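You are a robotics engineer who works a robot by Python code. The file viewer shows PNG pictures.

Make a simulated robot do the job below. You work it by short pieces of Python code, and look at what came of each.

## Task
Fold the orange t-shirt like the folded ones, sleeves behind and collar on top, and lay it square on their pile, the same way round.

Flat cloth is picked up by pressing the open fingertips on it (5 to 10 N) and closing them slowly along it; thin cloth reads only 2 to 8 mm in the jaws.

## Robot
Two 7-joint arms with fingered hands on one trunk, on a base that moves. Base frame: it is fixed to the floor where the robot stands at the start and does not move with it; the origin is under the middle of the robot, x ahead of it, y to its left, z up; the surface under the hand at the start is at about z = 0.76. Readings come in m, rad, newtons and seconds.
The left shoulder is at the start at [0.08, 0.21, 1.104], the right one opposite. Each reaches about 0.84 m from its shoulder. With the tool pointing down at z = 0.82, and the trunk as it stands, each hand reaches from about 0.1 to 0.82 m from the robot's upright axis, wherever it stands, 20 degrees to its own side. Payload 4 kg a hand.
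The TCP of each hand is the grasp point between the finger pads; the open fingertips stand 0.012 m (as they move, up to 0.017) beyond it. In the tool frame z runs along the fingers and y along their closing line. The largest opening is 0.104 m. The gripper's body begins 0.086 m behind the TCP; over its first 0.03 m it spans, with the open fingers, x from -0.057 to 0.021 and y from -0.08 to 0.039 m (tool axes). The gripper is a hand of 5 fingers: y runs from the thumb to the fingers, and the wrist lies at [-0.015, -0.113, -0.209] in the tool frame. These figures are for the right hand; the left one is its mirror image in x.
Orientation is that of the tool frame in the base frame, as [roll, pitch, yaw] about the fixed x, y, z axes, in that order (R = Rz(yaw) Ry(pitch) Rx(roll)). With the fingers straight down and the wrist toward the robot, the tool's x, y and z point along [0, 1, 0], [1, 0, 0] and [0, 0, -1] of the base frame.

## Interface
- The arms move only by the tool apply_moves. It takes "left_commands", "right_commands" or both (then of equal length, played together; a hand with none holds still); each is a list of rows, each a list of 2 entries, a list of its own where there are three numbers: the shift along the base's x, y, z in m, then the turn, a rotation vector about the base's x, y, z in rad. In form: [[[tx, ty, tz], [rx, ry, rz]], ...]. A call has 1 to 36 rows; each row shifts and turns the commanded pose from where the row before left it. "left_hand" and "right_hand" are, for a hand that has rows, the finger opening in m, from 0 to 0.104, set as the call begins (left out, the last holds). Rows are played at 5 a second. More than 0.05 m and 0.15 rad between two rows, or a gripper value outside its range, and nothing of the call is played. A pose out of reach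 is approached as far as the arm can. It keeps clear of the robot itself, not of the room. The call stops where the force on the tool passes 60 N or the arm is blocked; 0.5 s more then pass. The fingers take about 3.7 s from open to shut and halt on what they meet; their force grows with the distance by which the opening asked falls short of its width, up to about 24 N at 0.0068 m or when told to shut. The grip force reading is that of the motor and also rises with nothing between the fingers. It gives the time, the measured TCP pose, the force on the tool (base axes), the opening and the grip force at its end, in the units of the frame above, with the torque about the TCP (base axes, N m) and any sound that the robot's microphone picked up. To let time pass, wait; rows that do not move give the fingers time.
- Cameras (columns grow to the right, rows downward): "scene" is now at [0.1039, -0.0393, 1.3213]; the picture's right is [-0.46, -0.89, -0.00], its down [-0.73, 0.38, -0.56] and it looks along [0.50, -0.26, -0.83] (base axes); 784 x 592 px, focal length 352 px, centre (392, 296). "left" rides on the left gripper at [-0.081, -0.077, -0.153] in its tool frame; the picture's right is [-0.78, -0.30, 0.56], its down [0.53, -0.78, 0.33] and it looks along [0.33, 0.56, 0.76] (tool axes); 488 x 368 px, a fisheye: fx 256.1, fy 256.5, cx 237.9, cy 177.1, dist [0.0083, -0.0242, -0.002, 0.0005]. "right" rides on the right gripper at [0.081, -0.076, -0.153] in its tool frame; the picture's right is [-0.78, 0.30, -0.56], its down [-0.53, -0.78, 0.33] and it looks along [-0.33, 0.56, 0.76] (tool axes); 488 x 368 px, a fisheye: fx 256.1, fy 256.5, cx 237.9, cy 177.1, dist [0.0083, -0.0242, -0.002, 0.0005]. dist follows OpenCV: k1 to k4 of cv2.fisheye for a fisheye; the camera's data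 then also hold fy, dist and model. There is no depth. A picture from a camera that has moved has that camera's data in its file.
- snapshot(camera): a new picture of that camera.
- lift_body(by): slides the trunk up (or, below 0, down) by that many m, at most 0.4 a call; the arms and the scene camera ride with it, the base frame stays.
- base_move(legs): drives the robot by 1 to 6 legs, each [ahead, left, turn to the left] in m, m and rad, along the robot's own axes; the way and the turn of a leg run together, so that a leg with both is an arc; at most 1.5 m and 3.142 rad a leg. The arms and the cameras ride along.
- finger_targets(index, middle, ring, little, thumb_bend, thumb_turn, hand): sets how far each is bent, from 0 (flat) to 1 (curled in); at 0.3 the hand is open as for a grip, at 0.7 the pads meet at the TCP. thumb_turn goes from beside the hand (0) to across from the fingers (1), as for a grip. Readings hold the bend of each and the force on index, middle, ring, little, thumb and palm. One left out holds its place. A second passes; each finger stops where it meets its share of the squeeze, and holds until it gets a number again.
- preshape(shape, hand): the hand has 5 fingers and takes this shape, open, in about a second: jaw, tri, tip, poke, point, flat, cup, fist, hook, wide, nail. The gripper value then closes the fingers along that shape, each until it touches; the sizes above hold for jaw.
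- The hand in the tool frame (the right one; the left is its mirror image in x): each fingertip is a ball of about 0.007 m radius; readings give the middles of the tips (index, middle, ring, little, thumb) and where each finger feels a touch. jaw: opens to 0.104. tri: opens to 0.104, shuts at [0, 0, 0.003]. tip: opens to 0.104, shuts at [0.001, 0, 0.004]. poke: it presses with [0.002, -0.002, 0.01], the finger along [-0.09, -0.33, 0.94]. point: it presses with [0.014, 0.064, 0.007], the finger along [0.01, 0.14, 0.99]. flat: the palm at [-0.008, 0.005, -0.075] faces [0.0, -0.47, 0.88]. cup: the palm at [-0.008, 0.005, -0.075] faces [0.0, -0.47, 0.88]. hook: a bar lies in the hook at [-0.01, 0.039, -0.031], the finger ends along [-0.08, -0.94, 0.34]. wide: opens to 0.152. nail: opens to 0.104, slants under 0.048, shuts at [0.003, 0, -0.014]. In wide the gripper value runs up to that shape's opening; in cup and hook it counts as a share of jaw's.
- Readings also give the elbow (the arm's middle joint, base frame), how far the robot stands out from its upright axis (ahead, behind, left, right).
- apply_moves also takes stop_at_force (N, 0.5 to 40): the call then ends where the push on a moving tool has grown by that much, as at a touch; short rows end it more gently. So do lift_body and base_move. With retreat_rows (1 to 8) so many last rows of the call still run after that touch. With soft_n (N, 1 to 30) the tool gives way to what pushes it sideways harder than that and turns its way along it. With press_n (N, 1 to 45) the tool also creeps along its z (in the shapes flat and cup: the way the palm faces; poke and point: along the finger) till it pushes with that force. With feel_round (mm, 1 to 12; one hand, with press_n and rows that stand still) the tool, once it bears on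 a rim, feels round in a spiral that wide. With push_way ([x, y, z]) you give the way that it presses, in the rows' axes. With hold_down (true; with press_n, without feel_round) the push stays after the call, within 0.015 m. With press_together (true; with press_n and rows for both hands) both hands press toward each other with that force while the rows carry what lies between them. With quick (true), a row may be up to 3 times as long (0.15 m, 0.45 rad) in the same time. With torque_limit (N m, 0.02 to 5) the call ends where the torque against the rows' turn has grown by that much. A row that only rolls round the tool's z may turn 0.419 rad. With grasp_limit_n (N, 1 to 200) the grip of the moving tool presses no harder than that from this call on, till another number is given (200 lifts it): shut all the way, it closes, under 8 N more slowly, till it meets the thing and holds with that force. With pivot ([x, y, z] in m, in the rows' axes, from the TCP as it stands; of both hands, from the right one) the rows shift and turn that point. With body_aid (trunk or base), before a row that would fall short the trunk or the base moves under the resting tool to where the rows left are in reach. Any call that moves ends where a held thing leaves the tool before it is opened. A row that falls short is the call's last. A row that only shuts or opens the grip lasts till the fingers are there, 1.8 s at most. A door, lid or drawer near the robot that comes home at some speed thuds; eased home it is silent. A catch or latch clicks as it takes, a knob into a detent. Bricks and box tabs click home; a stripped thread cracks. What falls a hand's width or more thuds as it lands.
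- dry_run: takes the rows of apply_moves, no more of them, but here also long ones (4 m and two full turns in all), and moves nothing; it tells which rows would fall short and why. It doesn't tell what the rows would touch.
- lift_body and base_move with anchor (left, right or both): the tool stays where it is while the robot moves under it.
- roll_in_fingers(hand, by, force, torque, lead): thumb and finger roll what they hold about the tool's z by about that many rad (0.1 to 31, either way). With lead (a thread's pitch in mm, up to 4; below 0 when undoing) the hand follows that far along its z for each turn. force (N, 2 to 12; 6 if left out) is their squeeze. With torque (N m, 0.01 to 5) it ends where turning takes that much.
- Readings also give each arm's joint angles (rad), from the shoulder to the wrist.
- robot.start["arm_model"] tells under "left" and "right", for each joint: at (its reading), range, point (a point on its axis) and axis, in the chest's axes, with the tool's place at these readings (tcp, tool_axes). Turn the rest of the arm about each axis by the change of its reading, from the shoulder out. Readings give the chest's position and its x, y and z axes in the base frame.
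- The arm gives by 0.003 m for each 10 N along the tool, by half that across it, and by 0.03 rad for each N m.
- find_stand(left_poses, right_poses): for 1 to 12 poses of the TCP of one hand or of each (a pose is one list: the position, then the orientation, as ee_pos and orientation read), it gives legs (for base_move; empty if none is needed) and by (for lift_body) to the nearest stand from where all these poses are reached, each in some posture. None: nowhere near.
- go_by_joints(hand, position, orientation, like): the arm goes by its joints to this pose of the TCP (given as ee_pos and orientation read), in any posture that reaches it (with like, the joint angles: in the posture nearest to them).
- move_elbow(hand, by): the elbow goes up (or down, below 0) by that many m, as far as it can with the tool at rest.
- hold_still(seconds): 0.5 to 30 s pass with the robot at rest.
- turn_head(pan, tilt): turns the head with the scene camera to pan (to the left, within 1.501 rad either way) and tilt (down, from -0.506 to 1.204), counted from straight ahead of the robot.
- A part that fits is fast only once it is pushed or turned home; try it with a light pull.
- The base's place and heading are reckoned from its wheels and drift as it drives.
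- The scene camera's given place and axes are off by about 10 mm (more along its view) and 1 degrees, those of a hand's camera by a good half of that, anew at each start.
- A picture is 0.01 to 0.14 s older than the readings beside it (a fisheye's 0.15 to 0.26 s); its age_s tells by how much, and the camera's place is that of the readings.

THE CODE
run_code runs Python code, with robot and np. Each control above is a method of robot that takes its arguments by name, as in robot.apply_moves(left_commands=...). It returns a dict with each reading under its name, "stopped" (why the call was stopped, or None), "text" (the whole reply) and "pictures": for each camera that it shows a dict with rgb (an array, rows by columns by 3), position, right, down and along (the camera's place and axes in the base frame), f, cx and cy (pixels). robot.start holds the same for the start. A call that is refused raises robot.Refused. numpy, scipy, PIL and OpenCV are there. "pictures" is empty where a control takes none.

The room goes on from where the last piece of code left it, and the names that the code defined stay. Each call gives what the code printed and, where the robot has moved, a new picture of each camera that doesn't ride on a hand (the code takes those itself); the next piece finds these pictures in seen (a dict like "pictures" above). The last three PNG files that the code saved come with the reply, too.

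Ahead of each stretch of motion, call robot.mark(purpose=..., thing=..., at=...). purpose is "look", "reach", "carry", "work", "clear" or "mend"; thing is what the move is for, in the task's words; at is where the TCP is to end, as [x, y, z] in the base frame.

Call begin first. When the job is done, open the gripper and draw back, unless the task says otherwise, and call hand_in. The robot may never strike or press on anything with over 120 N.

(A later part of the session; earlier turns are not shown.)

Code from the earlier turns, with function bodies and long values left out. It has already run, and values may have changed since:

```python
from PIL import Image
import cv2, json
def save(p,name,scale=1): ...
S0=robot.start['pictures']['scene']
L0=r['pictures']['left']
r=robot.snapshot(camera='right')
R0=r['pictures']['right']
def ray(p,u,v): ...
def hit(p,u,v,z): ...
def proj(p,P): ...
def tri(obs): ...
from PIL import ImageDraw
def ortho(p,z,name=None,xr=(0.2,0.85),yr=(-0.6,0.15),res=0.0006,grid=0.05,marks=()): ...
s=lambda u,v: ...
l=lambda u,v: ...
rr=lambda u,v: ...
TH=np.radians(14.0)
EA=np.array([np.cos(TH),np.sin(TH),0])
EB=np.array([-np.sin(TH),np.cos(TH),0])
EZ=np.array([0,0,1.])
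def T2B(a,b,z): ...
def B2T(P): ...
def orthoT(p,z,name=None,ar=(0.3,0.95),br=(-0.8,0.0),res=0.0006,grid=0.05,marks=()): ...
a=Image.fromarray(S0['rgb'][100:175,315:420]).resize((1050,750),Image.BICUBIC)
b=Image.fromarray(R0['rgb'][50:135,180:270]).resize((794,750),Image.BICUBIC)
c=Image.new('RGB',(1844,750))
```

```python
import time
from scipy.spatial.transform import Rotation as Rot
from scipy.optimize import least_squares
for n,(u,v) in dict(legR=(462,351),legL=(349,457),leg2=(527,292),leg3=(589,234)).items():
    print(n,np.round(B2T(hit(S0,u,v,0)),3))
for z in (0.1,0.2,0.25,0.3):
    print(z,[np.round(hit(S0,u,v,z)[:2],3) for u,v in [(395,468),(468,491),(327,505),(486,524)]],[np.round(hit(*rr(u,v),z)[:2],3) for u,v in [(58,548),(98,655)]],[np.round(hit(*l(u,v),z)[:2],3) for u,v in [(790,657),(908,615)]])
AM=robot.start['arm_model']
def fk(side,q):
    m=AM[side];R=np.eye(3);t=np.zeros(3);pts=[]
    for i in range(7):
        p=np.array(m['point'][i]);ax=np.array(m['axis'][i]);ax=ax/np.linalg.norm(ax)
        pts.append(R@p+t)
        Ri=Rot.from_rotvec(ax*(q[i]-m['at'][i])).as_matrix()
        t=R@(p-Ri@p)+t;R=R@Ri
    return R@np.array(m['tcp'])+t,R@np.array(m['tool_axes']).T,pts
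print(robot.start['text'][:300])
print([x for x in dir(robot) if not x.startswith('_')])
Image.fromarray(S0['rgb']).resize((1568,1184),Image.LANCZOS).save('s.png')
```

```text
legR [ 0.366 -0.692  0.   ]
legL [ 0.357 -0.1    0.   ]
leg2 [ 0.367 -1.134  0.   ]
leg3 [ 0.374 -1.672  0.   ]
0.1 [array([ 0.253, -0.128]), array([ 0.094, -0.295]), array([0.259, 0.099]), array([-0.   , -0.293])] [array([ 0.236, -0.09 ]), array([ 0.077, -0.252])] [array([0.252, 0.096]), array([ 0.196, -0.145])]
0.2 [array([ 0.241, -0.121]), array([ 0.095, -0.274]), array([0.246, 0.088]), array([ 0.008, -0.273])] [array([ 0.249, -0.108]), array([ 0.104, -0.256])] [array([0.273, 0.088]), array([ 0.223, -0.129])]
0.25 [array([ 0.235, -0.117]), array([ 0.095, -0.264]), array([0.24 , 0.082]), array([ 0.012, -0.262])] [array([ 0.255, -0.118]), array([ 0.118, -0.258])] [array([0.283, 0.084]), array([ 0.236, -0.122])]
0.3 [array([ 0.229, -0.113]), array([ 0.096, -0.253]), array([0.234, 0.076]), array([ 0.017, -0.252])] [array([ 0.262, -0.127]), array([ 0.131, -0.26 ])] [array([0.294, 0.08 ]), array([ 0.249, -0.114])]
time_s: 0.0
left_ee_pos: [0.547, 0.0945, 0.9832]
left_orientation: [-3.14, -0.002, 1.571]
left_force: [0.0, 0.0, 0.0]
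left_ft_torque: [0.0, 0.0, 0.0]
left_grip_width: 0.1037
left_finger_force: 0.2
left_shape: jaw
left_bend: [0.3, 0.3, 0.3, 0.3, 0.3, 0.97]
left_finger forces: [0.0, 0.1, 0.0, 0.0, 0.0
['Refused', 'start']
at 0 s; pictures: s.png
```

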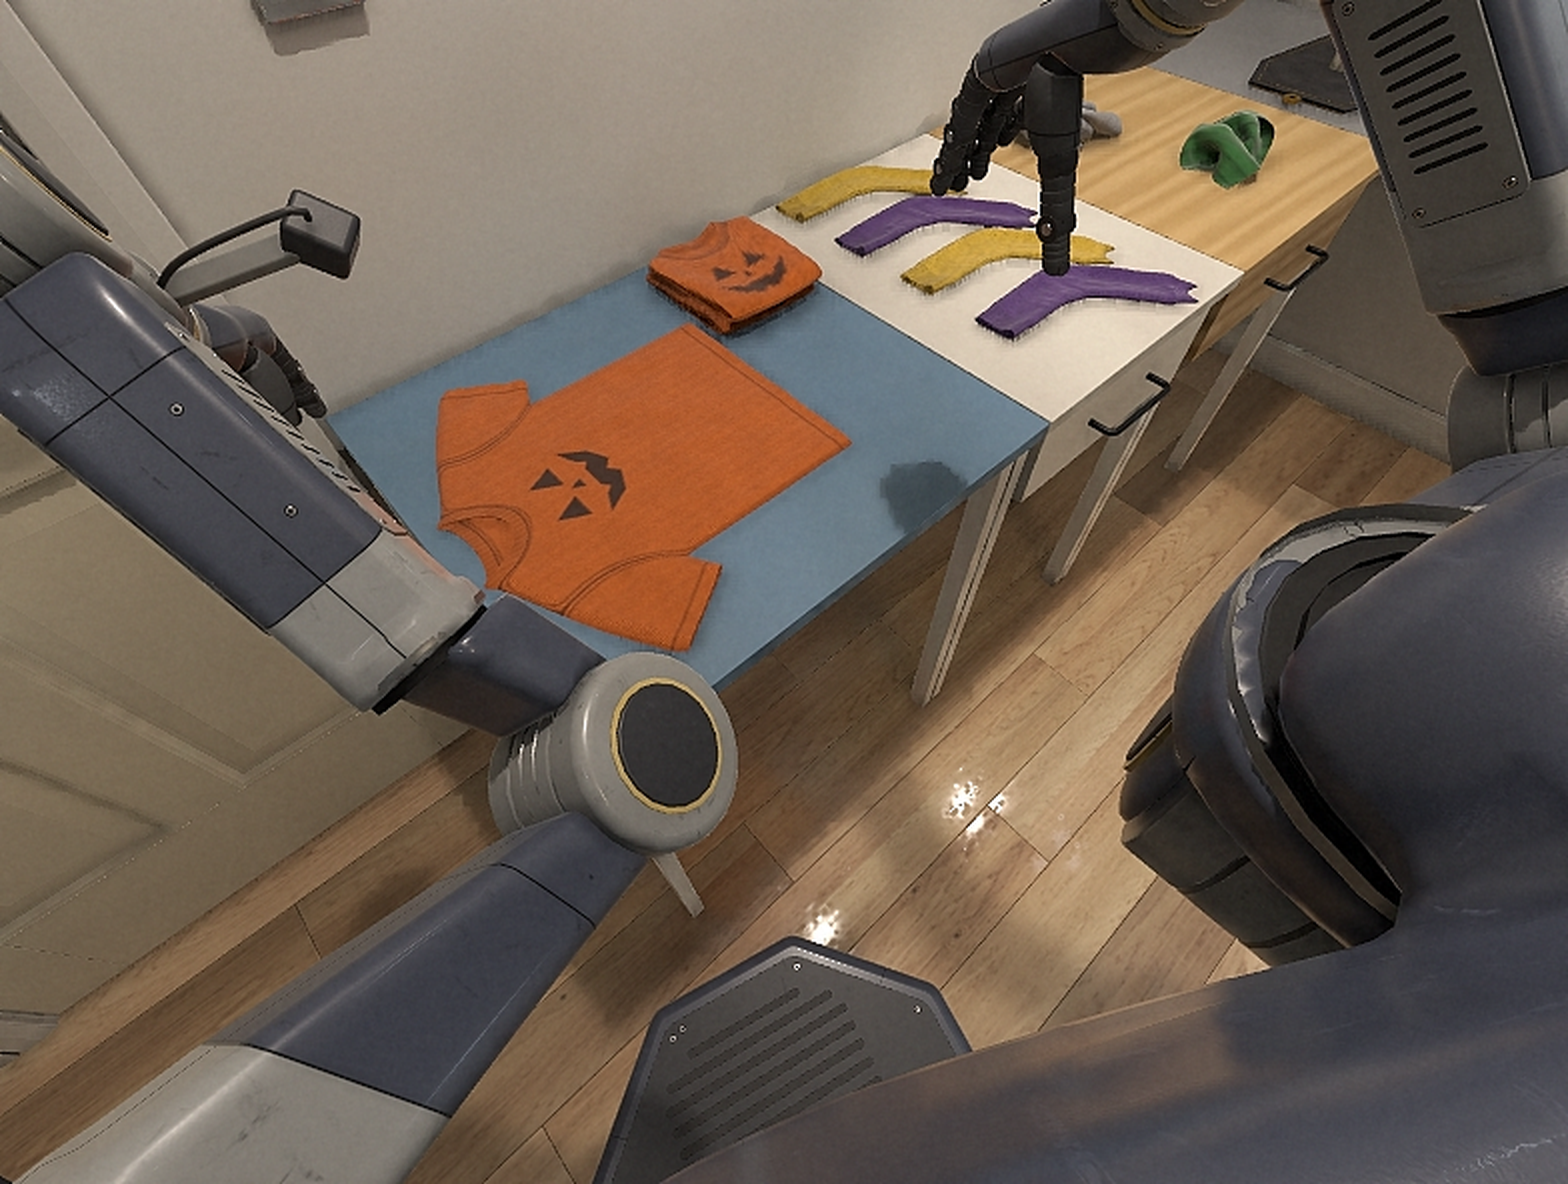

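```python
R_DOWN=np.array([[0,1,0],[1,0,0],[0,0,-1.]]).T
def Rz(a): return Rot.from_euler('z',a,degrees=True).as_matrix()
def tool(yaw,pitch=0,roll=0):
    # yaw about z (deg), pitch>0: fingers point forward, roll>0: top of the hand leans to the right
    return Rz(yaw)@Rot.from_euler('y',-pitch,degrees=True).as_matrix()@Rot.from_euler('x',roll,degrees=True).as_matrix()@R_DOWN
def ik(side,p,R,q0,elb=None,w=0.02):
    rg=np.array(AM[side]['range']);mid=rg.mean(1);half=(rg[:,1]-rg[:,0])/2
    def f(q):
        P,Rm,pts=fk(side,q)
        e=[(P-p)*10,Rot.from_matrix(Rm@R.T).as_rotvec()*2,w*((q-mid)/half)**3*3]
        if elb is not None: e.append((pts[3]-elb)*w*5)
        return np.concatenate(e)
    s_=least_squares(f,np.clip(q0,rg[:,0]+1e-3,rg[:,1]-1e-3),bounds=(rg[:,0],rg[:,1]))
    q=s_.x;P,Rm,pts=fk(side,q)
    return q,np.linalg.norm(P-p),np.min(half-abs(q-mid)),pts[3]
def seq(phi):
    c=np.array([0.57,-0.36]);u=np.array([np.cos(np.radians(phi)),np.sin(np.radians(phi))]);n=np.array([u[1],-u[0]]) # n: far/right side
    y=phi-90
    L=[((0.54,-0.135,0.772),tool(0)),((*(c+0.17*u),1.11),tool(y)),((*(c+0.08*n+0.17*u),0.93),tool(y,20)),((*(c-0.08*n+0.17*u),0.79),tool(y,40)),((*(c-0.065*n),0.775),tool(phi-25,0,-8)),((0.87,-0.52,1.02),tool(-25,50,-8)),((0.72,-0.52,0.83),tool(-25,50,-8))]
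    R=[((0.54,-0.475,0.772),tool(0)),((*(c-0.17*u),1.11),tool(y)),((*(c+0.08*n-0.17*u),0.93),tool(y,20)),((*(c-0.08*n-0.17*u),0.79),tool(y,40)),((*(c+0.065*n),0.775),tool(phi+25,0,8)),((0.87,-0.65,1.02),tool(25,50,8)),((0.72,-0.65,0.83),tool(25,50,8))]
    return L,R
def evalstand(a,b,h,zc,phi,verbose=False):
    out=[]
    for side,Ls in zip(('left','right'),seq(phi)):
        sg=1 if side=='left' else -1
        q=np.array([1.281,1.515,-0.819,1.719,1.372,-1.716,0.321]) if side=='right' else np.array([1.281,1.515,-0.819,1.719,1.372,-1.716,-0.321])
        row=[]
        for p,R in Ls:
            pc=Rz(-h)@(np.array(p)-[a,b,zc]);q,e,m,el=ik(side,pc,Rz(-h)@R,q,elb=np.array([0.15,sg*0.45,-0.1]))
            row.append((round(e*1000),round(m,2)))
            if verbose: print(side,np.round(q,2),round(e,4),np.round(el+[0,0,zc],2))
        out.append(row)
    return out
for st in [(0.10,-0.38,0,1.2,45),(0.10,-0.38,0,1.3,45),(0.10,-0.38,-14,1.25,45),(0.14,-0.38,0,1.3,45)]:
    print(st);o=evalstand(*st,verbose=(st[3]==1.3 and st[0]==0.1));print([(int(x),float(y)) for x,y in o[0]]);print([(int(x),float(y)) for x,y in o[1]])
```

```text
(0.1, -0.38, 0, 1.2, 45)
[(0, 0.47), (0, 0.61), (0, 1.13), (0, 0.91), (0, 0.73), (0, 0.55), (0, 0.85)]
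[(0, 0.7), (0, 0.0), (0, 0.05), (15, 0.0), (0, 0.64), (0, 0.6), (0, 0.77)]
(0.1, -0.38, 0, 1.3, 45)
left [ 1.32  0.84 -2.19  1.52  0.1  -0.66  1.1 ] 0.0001 [0.12 0.44 1.11]
left [ 0.67  1.35 -1.21  1.35  1.38 -1.23 -0.2 ] 0.0 [0.29 0.41 1.23]
left [ 0.55  0.86 -1.2   1.04  1.4  -0.62 -0.74] 0.0 [0.26 0.35 1.1 ]
left [ 0.67  0.33 -0.39  0.73  1.71 -1.11 -2.05] 0.0 [0.14 0.27 1.01]
left [-0.22 -0.05 -0.33  1.48  2.61  0.97 -2.  ] 0.0001 [0.05 0.22 1.  ]
left [-0.49  1.11  1.01  0.19  1.53 -0.37 -2.44] 0.0013 [0.3  0.07 1.16]
left [-0.71  0.75  1.44  0.24  1.69 -0.73 -2.88] 0.001 [0.22 0.06 1.08]
right [ 0.96  0.52 -1.95  1.48 -0.11 -0.96  1.17] 0.0001 [ 0.15 -0.35  1.04]
right [-1.62  0.92  1.02  2.13 -1.53 -1.75  0.45] 0.0002 [0.05 0.02 1.11]
right [ 0.67 -0.18 -1.24  1.84 -1.13 -1.48  1.26] 0.0001 [ 0.02 -0.19  1.01]
right [ 0.94 -0.48 -1.57  0.87 -1.86 -1.62  2.21] 0.0001 [-0.02 -0.11  1.03]
right [ 0.3   0.85 -1.44  0.71 -1.44  0.82  2.04] 0.0 [ 0.29 -0.29  1.1 ]
right [ 0.51  1.09 -1.07  0.28 -0.35  0.83  1.25] 0.0005 [ 0.3  -0.35  1.15]
right [ 0.72  0.69 -1.19  0.31 -0.2   1.04  0.83] 0.0004 [ 0.2  -0.34  1.06]
[(0, 0.37), (0, 0.78), (0, 1.0), (0, 0.7), (0, 0.25), (1, 0.15), (1, 0.13)]
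[(0, 0.61), (0, 0.25), (0, 0.53), (0, 0.39), (0, 0.67), (1, 0.24), (0, 0.27)]
(0.1, -0.38, -14, 1.25, 45)
[(0, 0.12), (0, 0.66), (0, 0.83), (0, 0.68), (0, 0.77), (0, 0.85), (0, 0.49)]
[(0, 0.95), (0, 0.24), (0, 0.35), (0, 0.03), (0, 0.5), (8, 0.0), (0, 0.33)]
(0.14, -0.38, 0, 1.3, 45)
[(0, 0.19), (0, 0.78), (0, 1.16), (0, 0.84), (0, 0.98), (0, 0.56), (0, 0.48)]
[(0, 0.38), (0, 0.18), (0, 0.55), (0, 0.33), (0, 0.82), (0, 0.61), (0, 0.54)]
at 0 s; pictures: none, as the robot has not moved
```

```python
def ang(side,p,R,sw):
    # wrist bend and reach for a swivel angle (0 = elbow down, 90 = elbow out)
    sg=1 if side=='left' else -1
    sh=np.array([0.0773,sg*0.21,0]);wr=p+R@np.array([sg*0.015,-0.113,-0.209])
    return np.linalg.norm(wr-sh)
m=AM['right'];Rm=np.array(m['tool_axes']).T
print(Rm.T@(np.array(m['point'][5])-m['tcp']),Rm.T@np.array(m['axis'][6]))
def post(side,p,R,sw):
    sg=1 if side=='left' else -1
    sh=np.array([0.0773,sg*0.21,0]);wr=p+R@np.array([sg*0.015,-0.113,-0.209]);d=wr-sh;D=np.linalg.norm(d);u=d/D
    if D>0.598: return None
    dn=-EZ+u*u[2];dn/=np.linalg.norm(dn);out=np.cross(u,dn)*sg
    el=sh+d/2+np.sqrt(0.09-D*D/4)*(np.cos(np.radians(sw))*dn+np.sin(np.radians(sw))*out)
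    fa=(wr-el)/0.3;ha=R@np.array([0,0.606,0.795])
    return round(D,2),round(np.degrees(np.arccos(fa@ha))),np.round(el,2)
def seq(phi,c):
    c=np.array(c);u=np.array([np.cos(np.radians(phi)),np.sin(np.radians(phi))]);n=np.array([u[1],-u[0]])
    y=phi-90
    L=[((0.54,-0.135,0.772),tool(0)),((*(c+0.17*u),1.11),tool(y,20)),((*(c+0.08*n+0.17*u),0.93),tool(y,30)),((*(c-0.08*n+0.17*u),0.79),tool(y,40)),((*(c-0.065*n),0.775),tool(phi-25,0,-8)),((0.87,-0.52,1.02),tool(-25,50,-8)),((0.72,-0.52,0.83),tool(-25,50,-8))]
    R=[((0.54,-0.475,0.772),tool(0)),((*(c-0.17*u),1.11),tool(y,20)),((*(c+0.08*n-0.17*u),0.93),tool(y,30)),((*(c-0.08*n-0.17*u),0.79),tool(y,40)),((*(c+0.065*n),0.775),tool(phi+25,0,8)),((0.87,-0.65,1.02),tool(25,50,8)),((0.72,-0.65,0.83),tool(25,50,8))]
    return L,R
for (a,b,h,zc,phi,c) in [(0.08,-0.38,0,1.25,90,(0.56,-0.31)),(0.08,-0.38,0,1.25,70,(0.6,-0.32)),(0.08,-0.38,0,1.25,60,(0.62,-0.32))]:
    print(a,b,h,zc,phi,c)
    for side,Ls in zip(('left','right'),seq(phi,c)):
        print(' ',side)
        for p,R in Ls:
            pc=Rz(-h)@(np.array(p)-[a,b,zc])
            print('   ',[ (lambda z: None if z is None else (float(z[0]),z[1]))(post(side,pc,Rz(-h)@R,sw)) for sw in (10,45,80)])
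```

```text
[-0.01508523 -0.11348674 -0.20922415] [6.7000000e-06 6.0181370e-01 7.9868395e-01]
0.08 -0.38 0 1.25 90 (0.56, -0.31)
  left
    [(0.38, 58), (0.38, 53), (0.38, 46)]
    [(0.23, 103), (0.23, 89), (0.23, 69)]
    [(0.34, 42), (0.34, 41), (0.34, 45)]
    [(0.39, 19), (0.39, 20), (0.39, 45)]
    [(0.43, 102), (0.43, 108), (0.43, 101)]
    [(0.59, 11), (0.59, 11), (0.59, 14)]
    [(0.57, 21), (0.57, 28), (0.57, 38)]
  right
    [(0.39, 63), (0.39, 66), (0.39, 63)]
    [(0.24, 107), (0.24, 107), (0.24, 95)]
    [(0.35, 50), (0.35, 61), (0.35, 70)]
    [(0.4, 49), (0.4, 75), (0.4, 96)]
    [None, None, None]
    [(0.59, 50), (0.59, 44), (0.59, 42)]
    [(0.56, 57), (0.56, 48), (0.56, 46)]
0.08 -0.38 0 1.25 70 (0.6, -0.32)
  left
    [(0.38, 58), (0.38, 53), (0.38, 46)]
    [(0.35, 90), (0.35, 71), (0.35, 47)]
    [(0.44, 44), (0.44, 29), (0.44, 16)]
    [(0.45, 42), (0.45, 21), (0.45, 21)]
    [(0.42, 85), (0.42, 92), (0.42, 89)]
    [(0.59, 11), (0.59, 11), (0.59, 14)]
    [(0.57, 21), (0.57, 28), (0.57, 38)]
  right
    [(0.39, 63), (0.39, 66), (0.39, 63)]
    [(0.26, 115), (0.26, 128), (0.26, 121)]
    [(0.36, 69), (0.36, 87), (0.36, 96)]
    [(0.43, 88), (0.43, 108), (0.43, 119)]
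    [None, None, None]
    [(0.59, 50), (0.59, 44), (0.59, 42)]
    [(0.56, 57), (0.56, 48), (0.56, 46)]
0.08 -0.38 0 1.25 60 (0.62, -0.32)
  left
    [(0.38, 58), (0.38, 53), (0.38, 46)]
    [(0.41, 86), (0.41, 66), (0.41, 42)]
    [(0.5, 47), (0.5, 29), (0.5, 10)]
    [(0.5, 51), (0.5, 34), (0.5, 27)]
    [(0.42, 76), (0.42, 82), (0.42, 80)]
    [(0.59, 11), (0.59, 11), (0.59, 14)]
    [(0.57, 21), (0.57, 28), (0.57, 38)]
  right
    [(0.39, 63), (0.39, 66), (0.39, 63)]
    [(0.29, 119), (0.29, 137), (0.29, 132)]
    [(0.37, 81), (0.37, 100), (0.37, 108)]
    [(0.47, 100), (0.47, 117), (0.47, 123)]
    [None, None, None]
    [(0.59, 50), (0.59, 44), (0.59, 42)]
    [(0.56, 57), (0.56, 48), (0.56, 46)]
at 0 s; pictures: none, as the robot has not moved
```

```python
w=np.radians(14.4)-0.002
tgt=T2B(0.10,-0.385,0)[:2]
V=np.array([[np.sin(w)/w,-(1-np.cos(w))/w],[(1-np.cos(w))/w,np.sin(w)/w]])
uv=np.linalg.solve(V,tgt);print(uv)
def show(r):
    global last
    last=r
    print('t',r['time_s'],'stopped',r['stopped'])
    for sd in ('left','right'):
        if sd+'_ee_pos' in r:
            print(sd,'T',np.round(B2T(r[sd+'_ee_pos']),4),'F',r[sd+'_force'],'w',r[sd+'_grip_width'],'gf',r[sd+'_finger_force'],'ff',r[sd+'_finger forces'],'q',np.round(r[sd+'_joint angles'],2),'elb',np.round(B2T(r[sd+'_elbow']),2))
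t0=time.time()
robot.mark(purpose='reach',thing='orange t-shirt',at=list(T2B(0.54,-0.475,0.80)))
r=robot.base_move(legs=[[float(uv[0]),float(uv[1]),float(w)]]);show(r);print(r['robot x, y, heading'])
r=robot.lift_body(by=0.12);show(r)
r=robot.turn_head(pan=0.0,tilt=0.85);show(r)
print(r['text'],time.time()-t0)
```

```text
[ 0.14562937 -0.37126716]
t 2.7 stopped None
left T [ 0.6507 -0.2913  0.9837] F [-0.4, 1.8, -0.2] w 0.1037 gf 0.0 ff [0.1, 0.1, 0.0, 0.0, 0.0, 0.1] q [-0.87  1.22  0.83  1.66 -0.89 -1.7  -0.38] elb [ 0.35 -0.4   0.99]
right T [ 0.5642 -0.7606  1.0688] F [-1.1, -0.9, -0.3] w 0.1037 gf 0.1 ff [0.1, 0.0, 0.0, 0.0, 0.1, 0.1] q [ 1.28  1.52 -0.82  1.72  1.37 -1.72  0.32] elb [ 0.26 -0.89  1.08]
[0.1949, -0.351, 0.251]
t 4.7 stopped None
left T [ 0.6521 -0.2941  1.1028] F [0.7, 0.1, -0.6] w 0.1037 gf 0.1 ff [0.1, 0.0, 0.1, 0.0, 0.0, 0.1] q [-0.87  1.22  0.83  1.66 -0.88 -1.7  -0.37] elb [ 0.35 -0.4   1.11]
right T [ 0.5655 -0.7635  1.1867] F [-2.2, -0.5, -1.2] w 0.1037 gf 0.1 ff [0.1, 0.0, 0.1, 0.0, 0.0, 0.0] q [ 1.28  1.51 -0.82  1.72  1.37 -1.71  0.32] elb [ 0.26 -0.89  1.19]
t 6.0 stopped None
left T [ 0.6518 -0.2939  1.1034] F [0.7, -0.1, -0.5] w 0.1037 gf 0.0 ff [0.0, 0.0, 0.0, 0.0, 0.1, 0.1] q [-0.87  1.22  0.83  1.66 -0.89 -1.7  -0.38] elb [ 0.35 -0.4   1.11]
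right T [ 0.565  -0.7629  1.1877] F [-2.2, -1.1, -1.2] w 0.1037 gf 0.1 ff [0.1, 0.1, 0.0, 0.0, 0.0, 0.0] q [ 1.28  1.52 -0.82  1.72  1.37 -1.72  0.32] elb [ 0.26 -0.89  1.19]
time_s: 6.0
left_ee_pos: [0.7035, -0.1275, 1.1034]
left_orientation: [-3.14, -0.002, 1.819]
left_force: [0.7, -0.1, -0.5]
left_ft_torque: [-0.1, 0.19, 0.01]
left_grip_width: 0.1037
left_finger_force: 0.0
left_shape: jaw
left_bend: [0.3, 0.3, 0.3, 0.3, 0.3, 0.97]
left_finger forces: [0.0, 0.0, 0.0, 0.0, 0.1, 0.1]
left_fingertips: [[-0.0064, 0.0575, 0.0027], [0.0111, 0.0586, 0.0041], [0.0276, 0.0595, -0.0001], [0.0426, 0.0573, -0.019], [-0.0004, -0.0597, 0.0025]]
left_joint angles: [-0.871, 1.223, 0.831, 1.658, -0.887, -1.703, -0.375]
left_elbow: [0.439, -0.304, 1.11]
right_ee_pos: [0.7328, -0.6035, 1.1877]
right_orientation: [-3.141, -0.004, 1.82]
right_force: [-2.2, -1.1, -1.2]
right_ft_torque: [0.15, -0.26, -0.16]
right_grip_width: 0.1037
right_finger_force: 0.1
right_shape: jaw
right_bend: [0.3, 0.3, 0.3, 0.3, 0.3, 0.97]
right_finger forces: [0.1, 0.1, 0.0, 0.0, 0.0, 0.0]
right_fingertips: [[0.0055, 0.058, 0.0031], [-0.011, 0.0595, 0.0041], [-0.0281, 0.0584, 0.0], [-0.0434, 0.0573, -0.0192], [-0.0001, -0.0589, 0.0025]]
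right_joint angles: [1.279, 1.517, -0.819, 1.719, 1.372, -1.716, 0.323]
right_elbow: [0.466, -0.801, 1.194]
trunk travel left (down, up): [-0.599, 0.241]
robot x, y, heading: [0.1951, -0.3513, 0.251]
stands out: [0.62, 0.27, 0.3, 0.57]
chest position: [0.1994, -0.3544, 1.2244]
chest axes: [[0.9694, 0.2456, -0.0024], [-0.2456, 0.9694, 0.0017], [0.0028, -0.001, 1.0]]
head pan, tilt: [0.002, 0.85] 3.6502809524536133
at 6 s; pictures: scene
```

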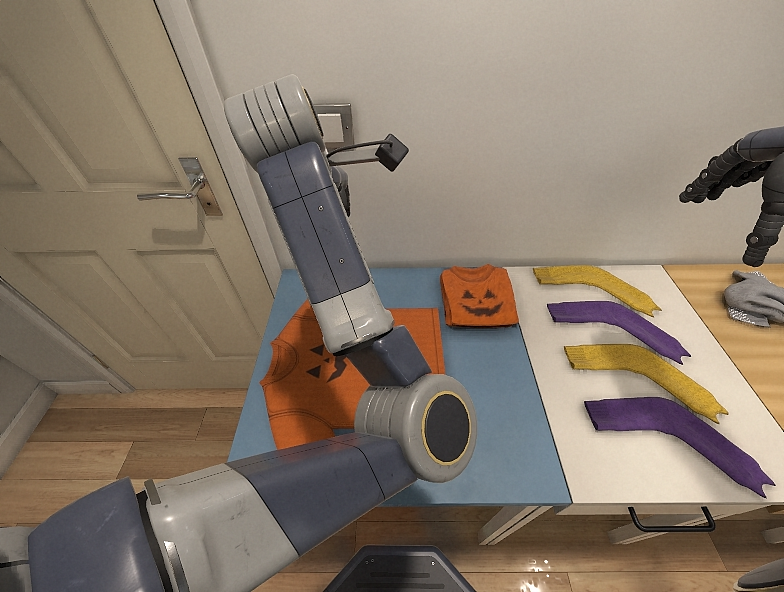

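```python
def snap(c): return robot.snapshot(camera=c)['pictures'][c]
S1=snap('scene');L1=snap('left');R1=snap('right');st1=last
orthoT(L1,0.765,'l.png');orthoT(R1,0.765,'r.png');orthoT(S1,0.765,'s.png')
def chest(r):
    return np.array(r['chest position']),np.array(r['chest axes']).T
def Rof(r,sd): return Rot.from_euler('xyz',r[sd+'_orientation']).as_matrix()
def toolT(yaw,pitch=0,roll=0): return Rz(np.degrees(TH))@tool(yaw,pitch,roll)
cp,cR=chest(last)
for sd,p,q0 in (('left',(0.54,-0.14,0.86),[0.9,0.9,-1.0,1.7,1.0,-1.0,0.0]),('right',(0.54,-0.47,0.86),[0.9,0.9,-1.0,1.7,1.0,-1.0,0.0])):
    sg=1 if sd=='left' else -1
    q,e,m_,el=ik(sd,cR.T@(T2B(*p)-cp),cR.T@toolT(0),np.array(q0),elb=np.array([0.1,sg*0.45,-0.18]))
    print(sd,np.round(q,2),e,m_,el)
```

```text
left [ 0.57  0.02 -0.35  1.99  0.14 -1.37 -0.2 ] 4.2989165515929675e-05 0.57477009461677 [ 0.06304139  0.20984485 -0.30046289]
right [ 0.81  0.52 -1.59  1.93  0.03 -1.48  0.91] 4.9406347330474604e-05 0.5295841710422369 [ 0.16629911 -0.33155325 -0.25877157]
at 6 s; pictures: l.png, r.png, s.png
```

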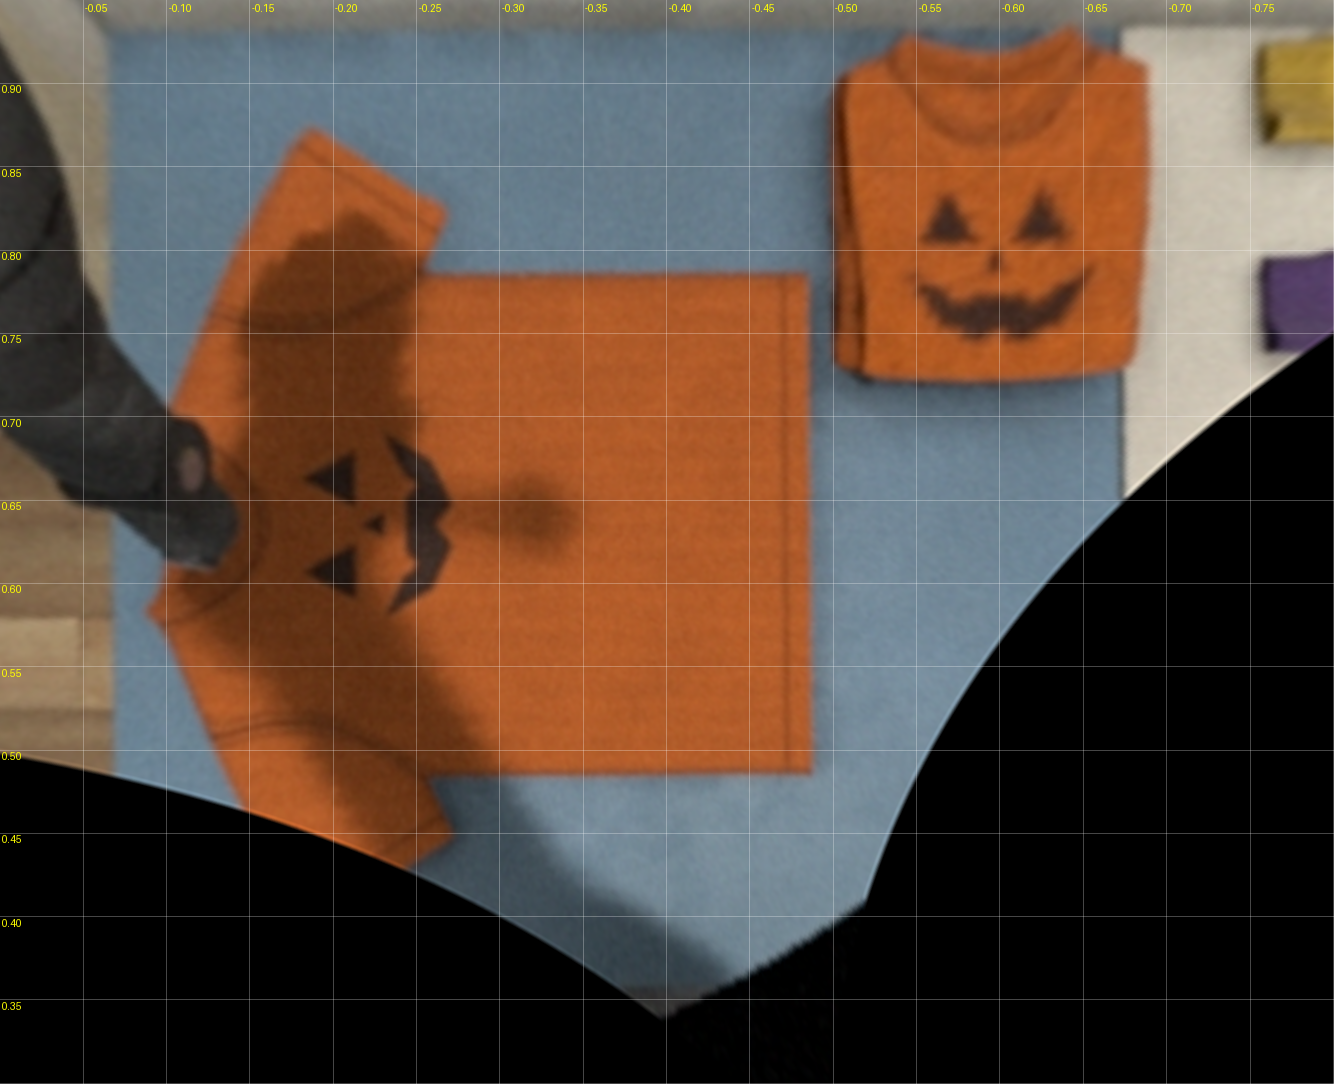

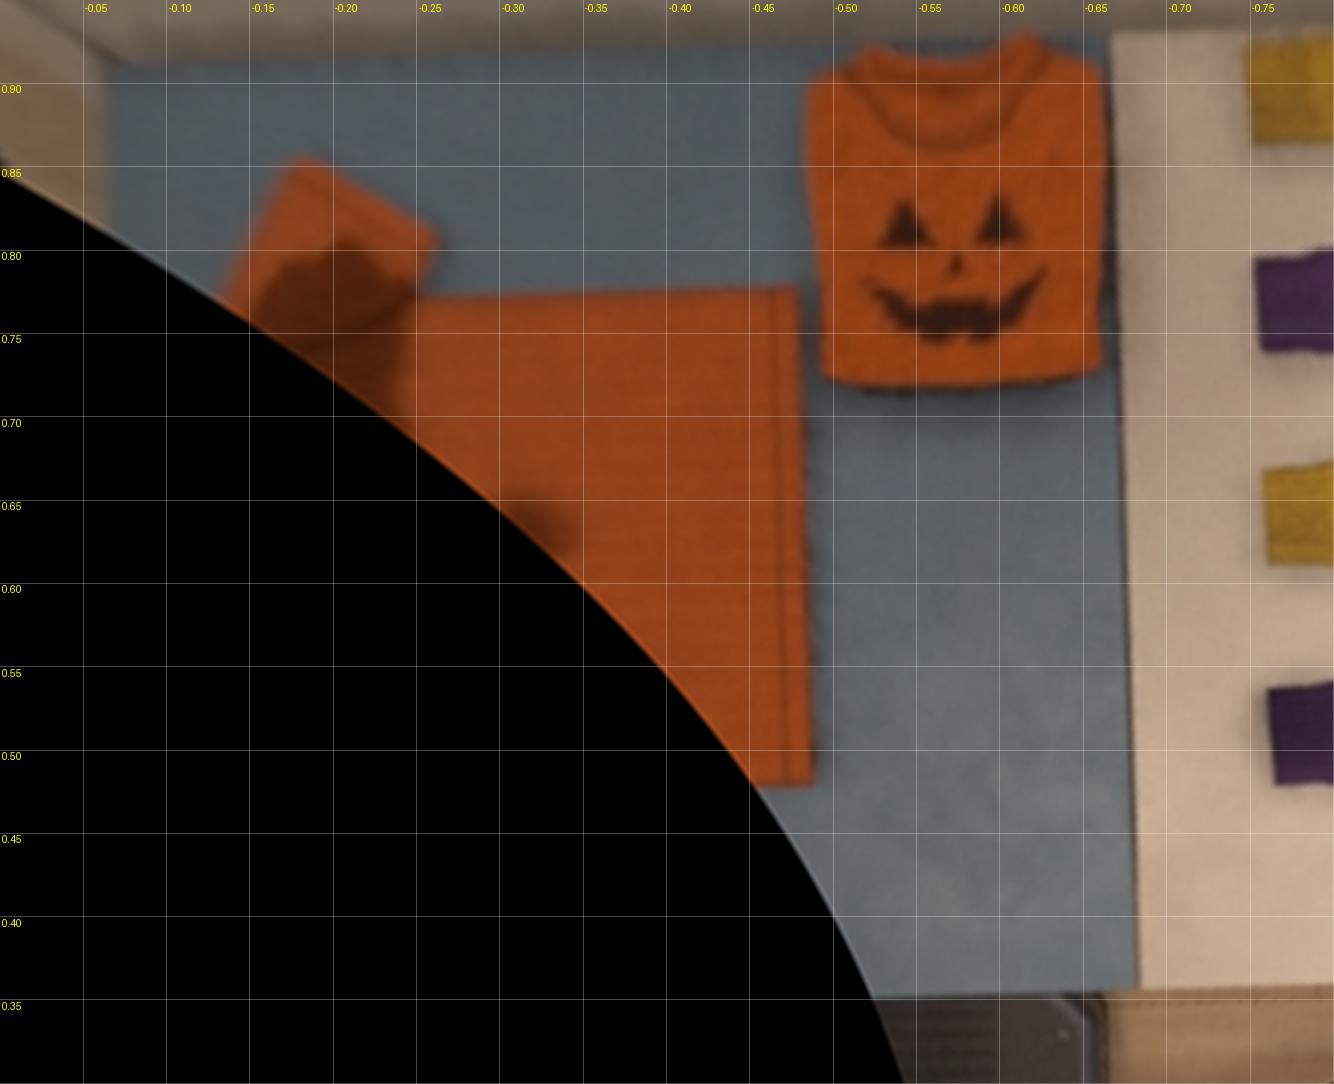

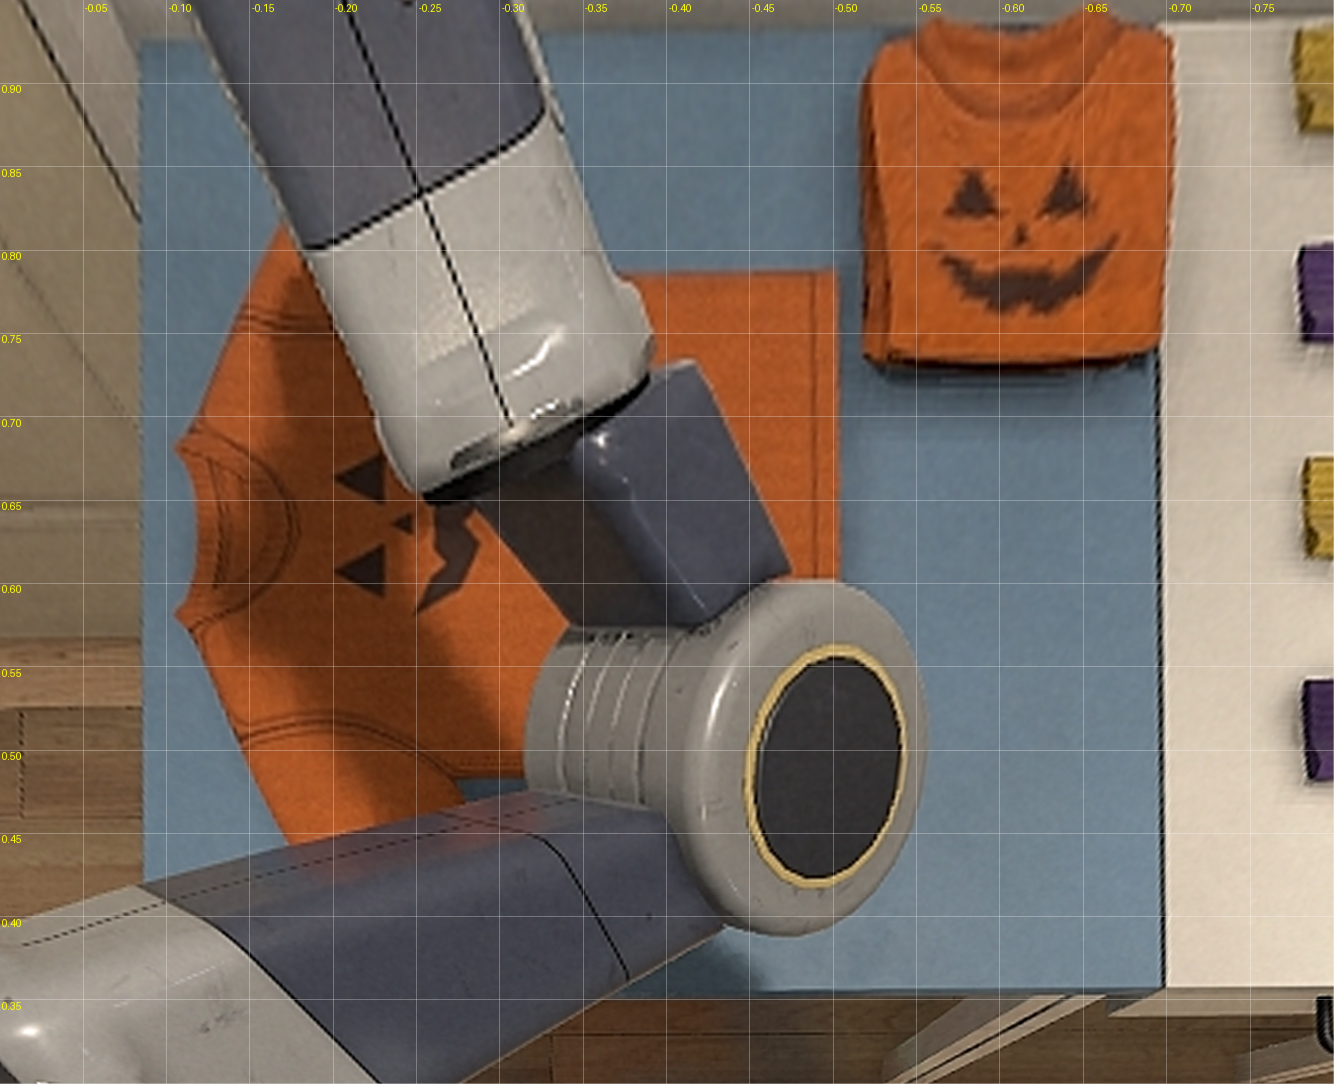

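```python
def posture(sd,pT,R,sw,r=None):
    cp,cR=chest(r or last);p=cR.T@(T2B(*pT)-cp);Rc=cR.T@R
    el=post(sd,p,Rc,sw)[2]
    best=None
    for q0 in ([1.1,0.9,-1.2,1.8,0.6,-1.2,0.0],[1.1,0.9,-1.2,1.8,0.6,-1.2,0.8],[1.1,0.9,-1.2,1.8,0.6,-1.2,-0.8]):
        rg=np.array(AM[sd]['range'])
        def f(q):
            P,Rm,pts=fk(sd,q);return np.concatenate([(P-p)*10,Rot.from_matrix(Rm@Rc.T).as_rotvec()*2,(pts[3]-el)*0.5])
        s_=least_squares(f,q0,bounds=(rg[:,0],rg[:,1]))
        if best is None or s_.cost<best.cost-1e-6: best=s_
    return best.x,best.cost
CMD={}
def sync(r,sides=('left','right')):
    for sd in sides: CMD[sd]=(np.array(r[sd+'_ee_pos']),Rof(r,sd))
def rows_to(sd,poses):
    p,R=CMD[sd];rows=[]
    for P,Q in poses:
        rows.append([[float(x) for x in P-p],[float(x) for x in Rot.from_matrix(Q@R.T).as_rotvec()]]);p,R=P,Q
    return rows
def lerp(A,B,n,ease=False):
    (p,R),(P,Q)=A,B;rv=Rot.from_matrix(Q@R.T).as_rotvec();out=[]
    for i in range(1,n+1):
        t=i/n
        if ease: t=0.5*t+0.5*(0.5-0.5*np.cos(np.pi*t))
        out.append((p+(P-p)*t,Rot.from_rotvec(rv*t).as_matrix()@R))
    return out
def PT(a,b,z,yaw=0,pitch=0,roll=0): return (T2B(a,b,z),toolT(yaw,pitch,roll))
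def go(L=None,R=None,**kw):
    a={}
    if L is not None: a['left_commands']=rows_to('left',L)
    if R is not None: a['right_commands']=rows_to('right',R)
    r=robot.apply_moves(**a,**kw);show(r)
    if r['stopped'] or 'press_n' in kw: sync(r,[s_ for s_,x in (('left',L),('right',R)) if x is not None])
    else:
        if L is not None: CMD['left']=L[-1]
        if R is not None: CMD['right']=R[-1]
    return r
def dry(L=None,R=None):
    a={}
    if L is not None: a['left_commands']=rows_to('left',L)
    if R is not None: a['right_commands']=rows_to('right',R)
    return robot.dry_run(**a)['text']
qL,c_=posture('left',(0.55,-0.135,0.86),toolT(0),50);print(np.round(qL,2),c_)
pL=PT(0.55,-0.135,0.86)
robot.mark(purpose='reach',thing='orange t-shirt',at=[float(x) for x in T2B(0.55,-0.135,0.775)])
r=robot.go_by_joints(hand='left',position=[float(x) for x in pL[0]],orientation=[float(x) for x in Rot.from_matrix(pL[1]).as_euler('xyz')],like=[float(x) for x in qL]);show(r);sync(r)
S2a=snap('scene');L2a=snap('left');st2a=r
robot.mark(purpose='reach',thing='orange t-shirt',at=[float(x) for x in T2B(0.55,-0.467,0.775)])
n=13
r=go(L=lerp(CMD['left'],PT(0.55,-0.135,0.84),n,True),R=lerp(CMD['right'],PT(0.55,-0.467,0.84),n,True),left_hand=0.045,right_hand=0.045)
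S2=snap('scene');L2=snap('left');R2=snap('right');st2=r
print(r['left_fingertips'],r['right_fingertips'])
save(L2,'l.png',2);save(R2,'r.png',2);orthoT(S2,0.765,'s.png')
```

```text
[ 1.49  0.73 -1.75  1.96  0.43 -1.17  0.5 ] 6.329278338052361e-06
t 12.4 stopped None
left T [ 0.5496 -0.1352  0.8602] F [-1.2, 1.9, -1.7] w 0.1037 gf 0.1 ff [0.0, 0.1, 0.0, 0.2, 0.0, 0.1] q [ 1.5   0.7  -1.74  1.96  0.42 -1.18  0.47] elb [0.18 0.02 1.  ]
right T [ 0.5649 -0.762   1.188 ] F [-1.3, 0.1, -0.2] w 0.1037 gf 0.0 ff [0.0, 0.1, 0.0, 0.1, 0.0, 0.0] q [ 1.28  1.52 -0.82  1.72  1.37 -1.72  0.32] elb [ 0.26 -0.89  1.19]
t 16.2 stopped None
left T [ 0.5502 -0.1351  0.8396] F [-0.6, 0.9, 0.9] w 0.0448 gf 0.0 ff [0.1, 0.0, 0.0, 0.1, 0.0, 0.0] q [ 1.54  0.67 -1.8   1.92  0.38 -1.12  0.46] elb [0.17 0.01 0.99]
right T [ 0.5493 -0.4659  0.8415] F [0.5, -1.5, -1.2] w 0.0451 gf 0.1 ff [0.1, 0.1, 0.0, 0.1, 0.0, 0.0] q [ 0.76  0.78 -1.77  1.87  0.16 -1.39  1.2 ] elb [ 0.33 -0.76  1.01]
[[-0.0064, 0.0291, 0.0039], [0.0109, 0.0292, 0.0032], [0.026, 0.03, 0.0003], [0.0437, 0.0325, -0.012], [0.0001, -0.0302, 0.0024]] [[0.0059, 0.0282, 0.0038], [-0.011, 0.0292, 0.0041], [-0.0272, 0.0296, 0.0004], [-0.0431, 0.032, -0.0116], [-0.0006, -0.0301, 0.003]]
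at 16 s; pictures: scene, l.png, r.png, s.png
```

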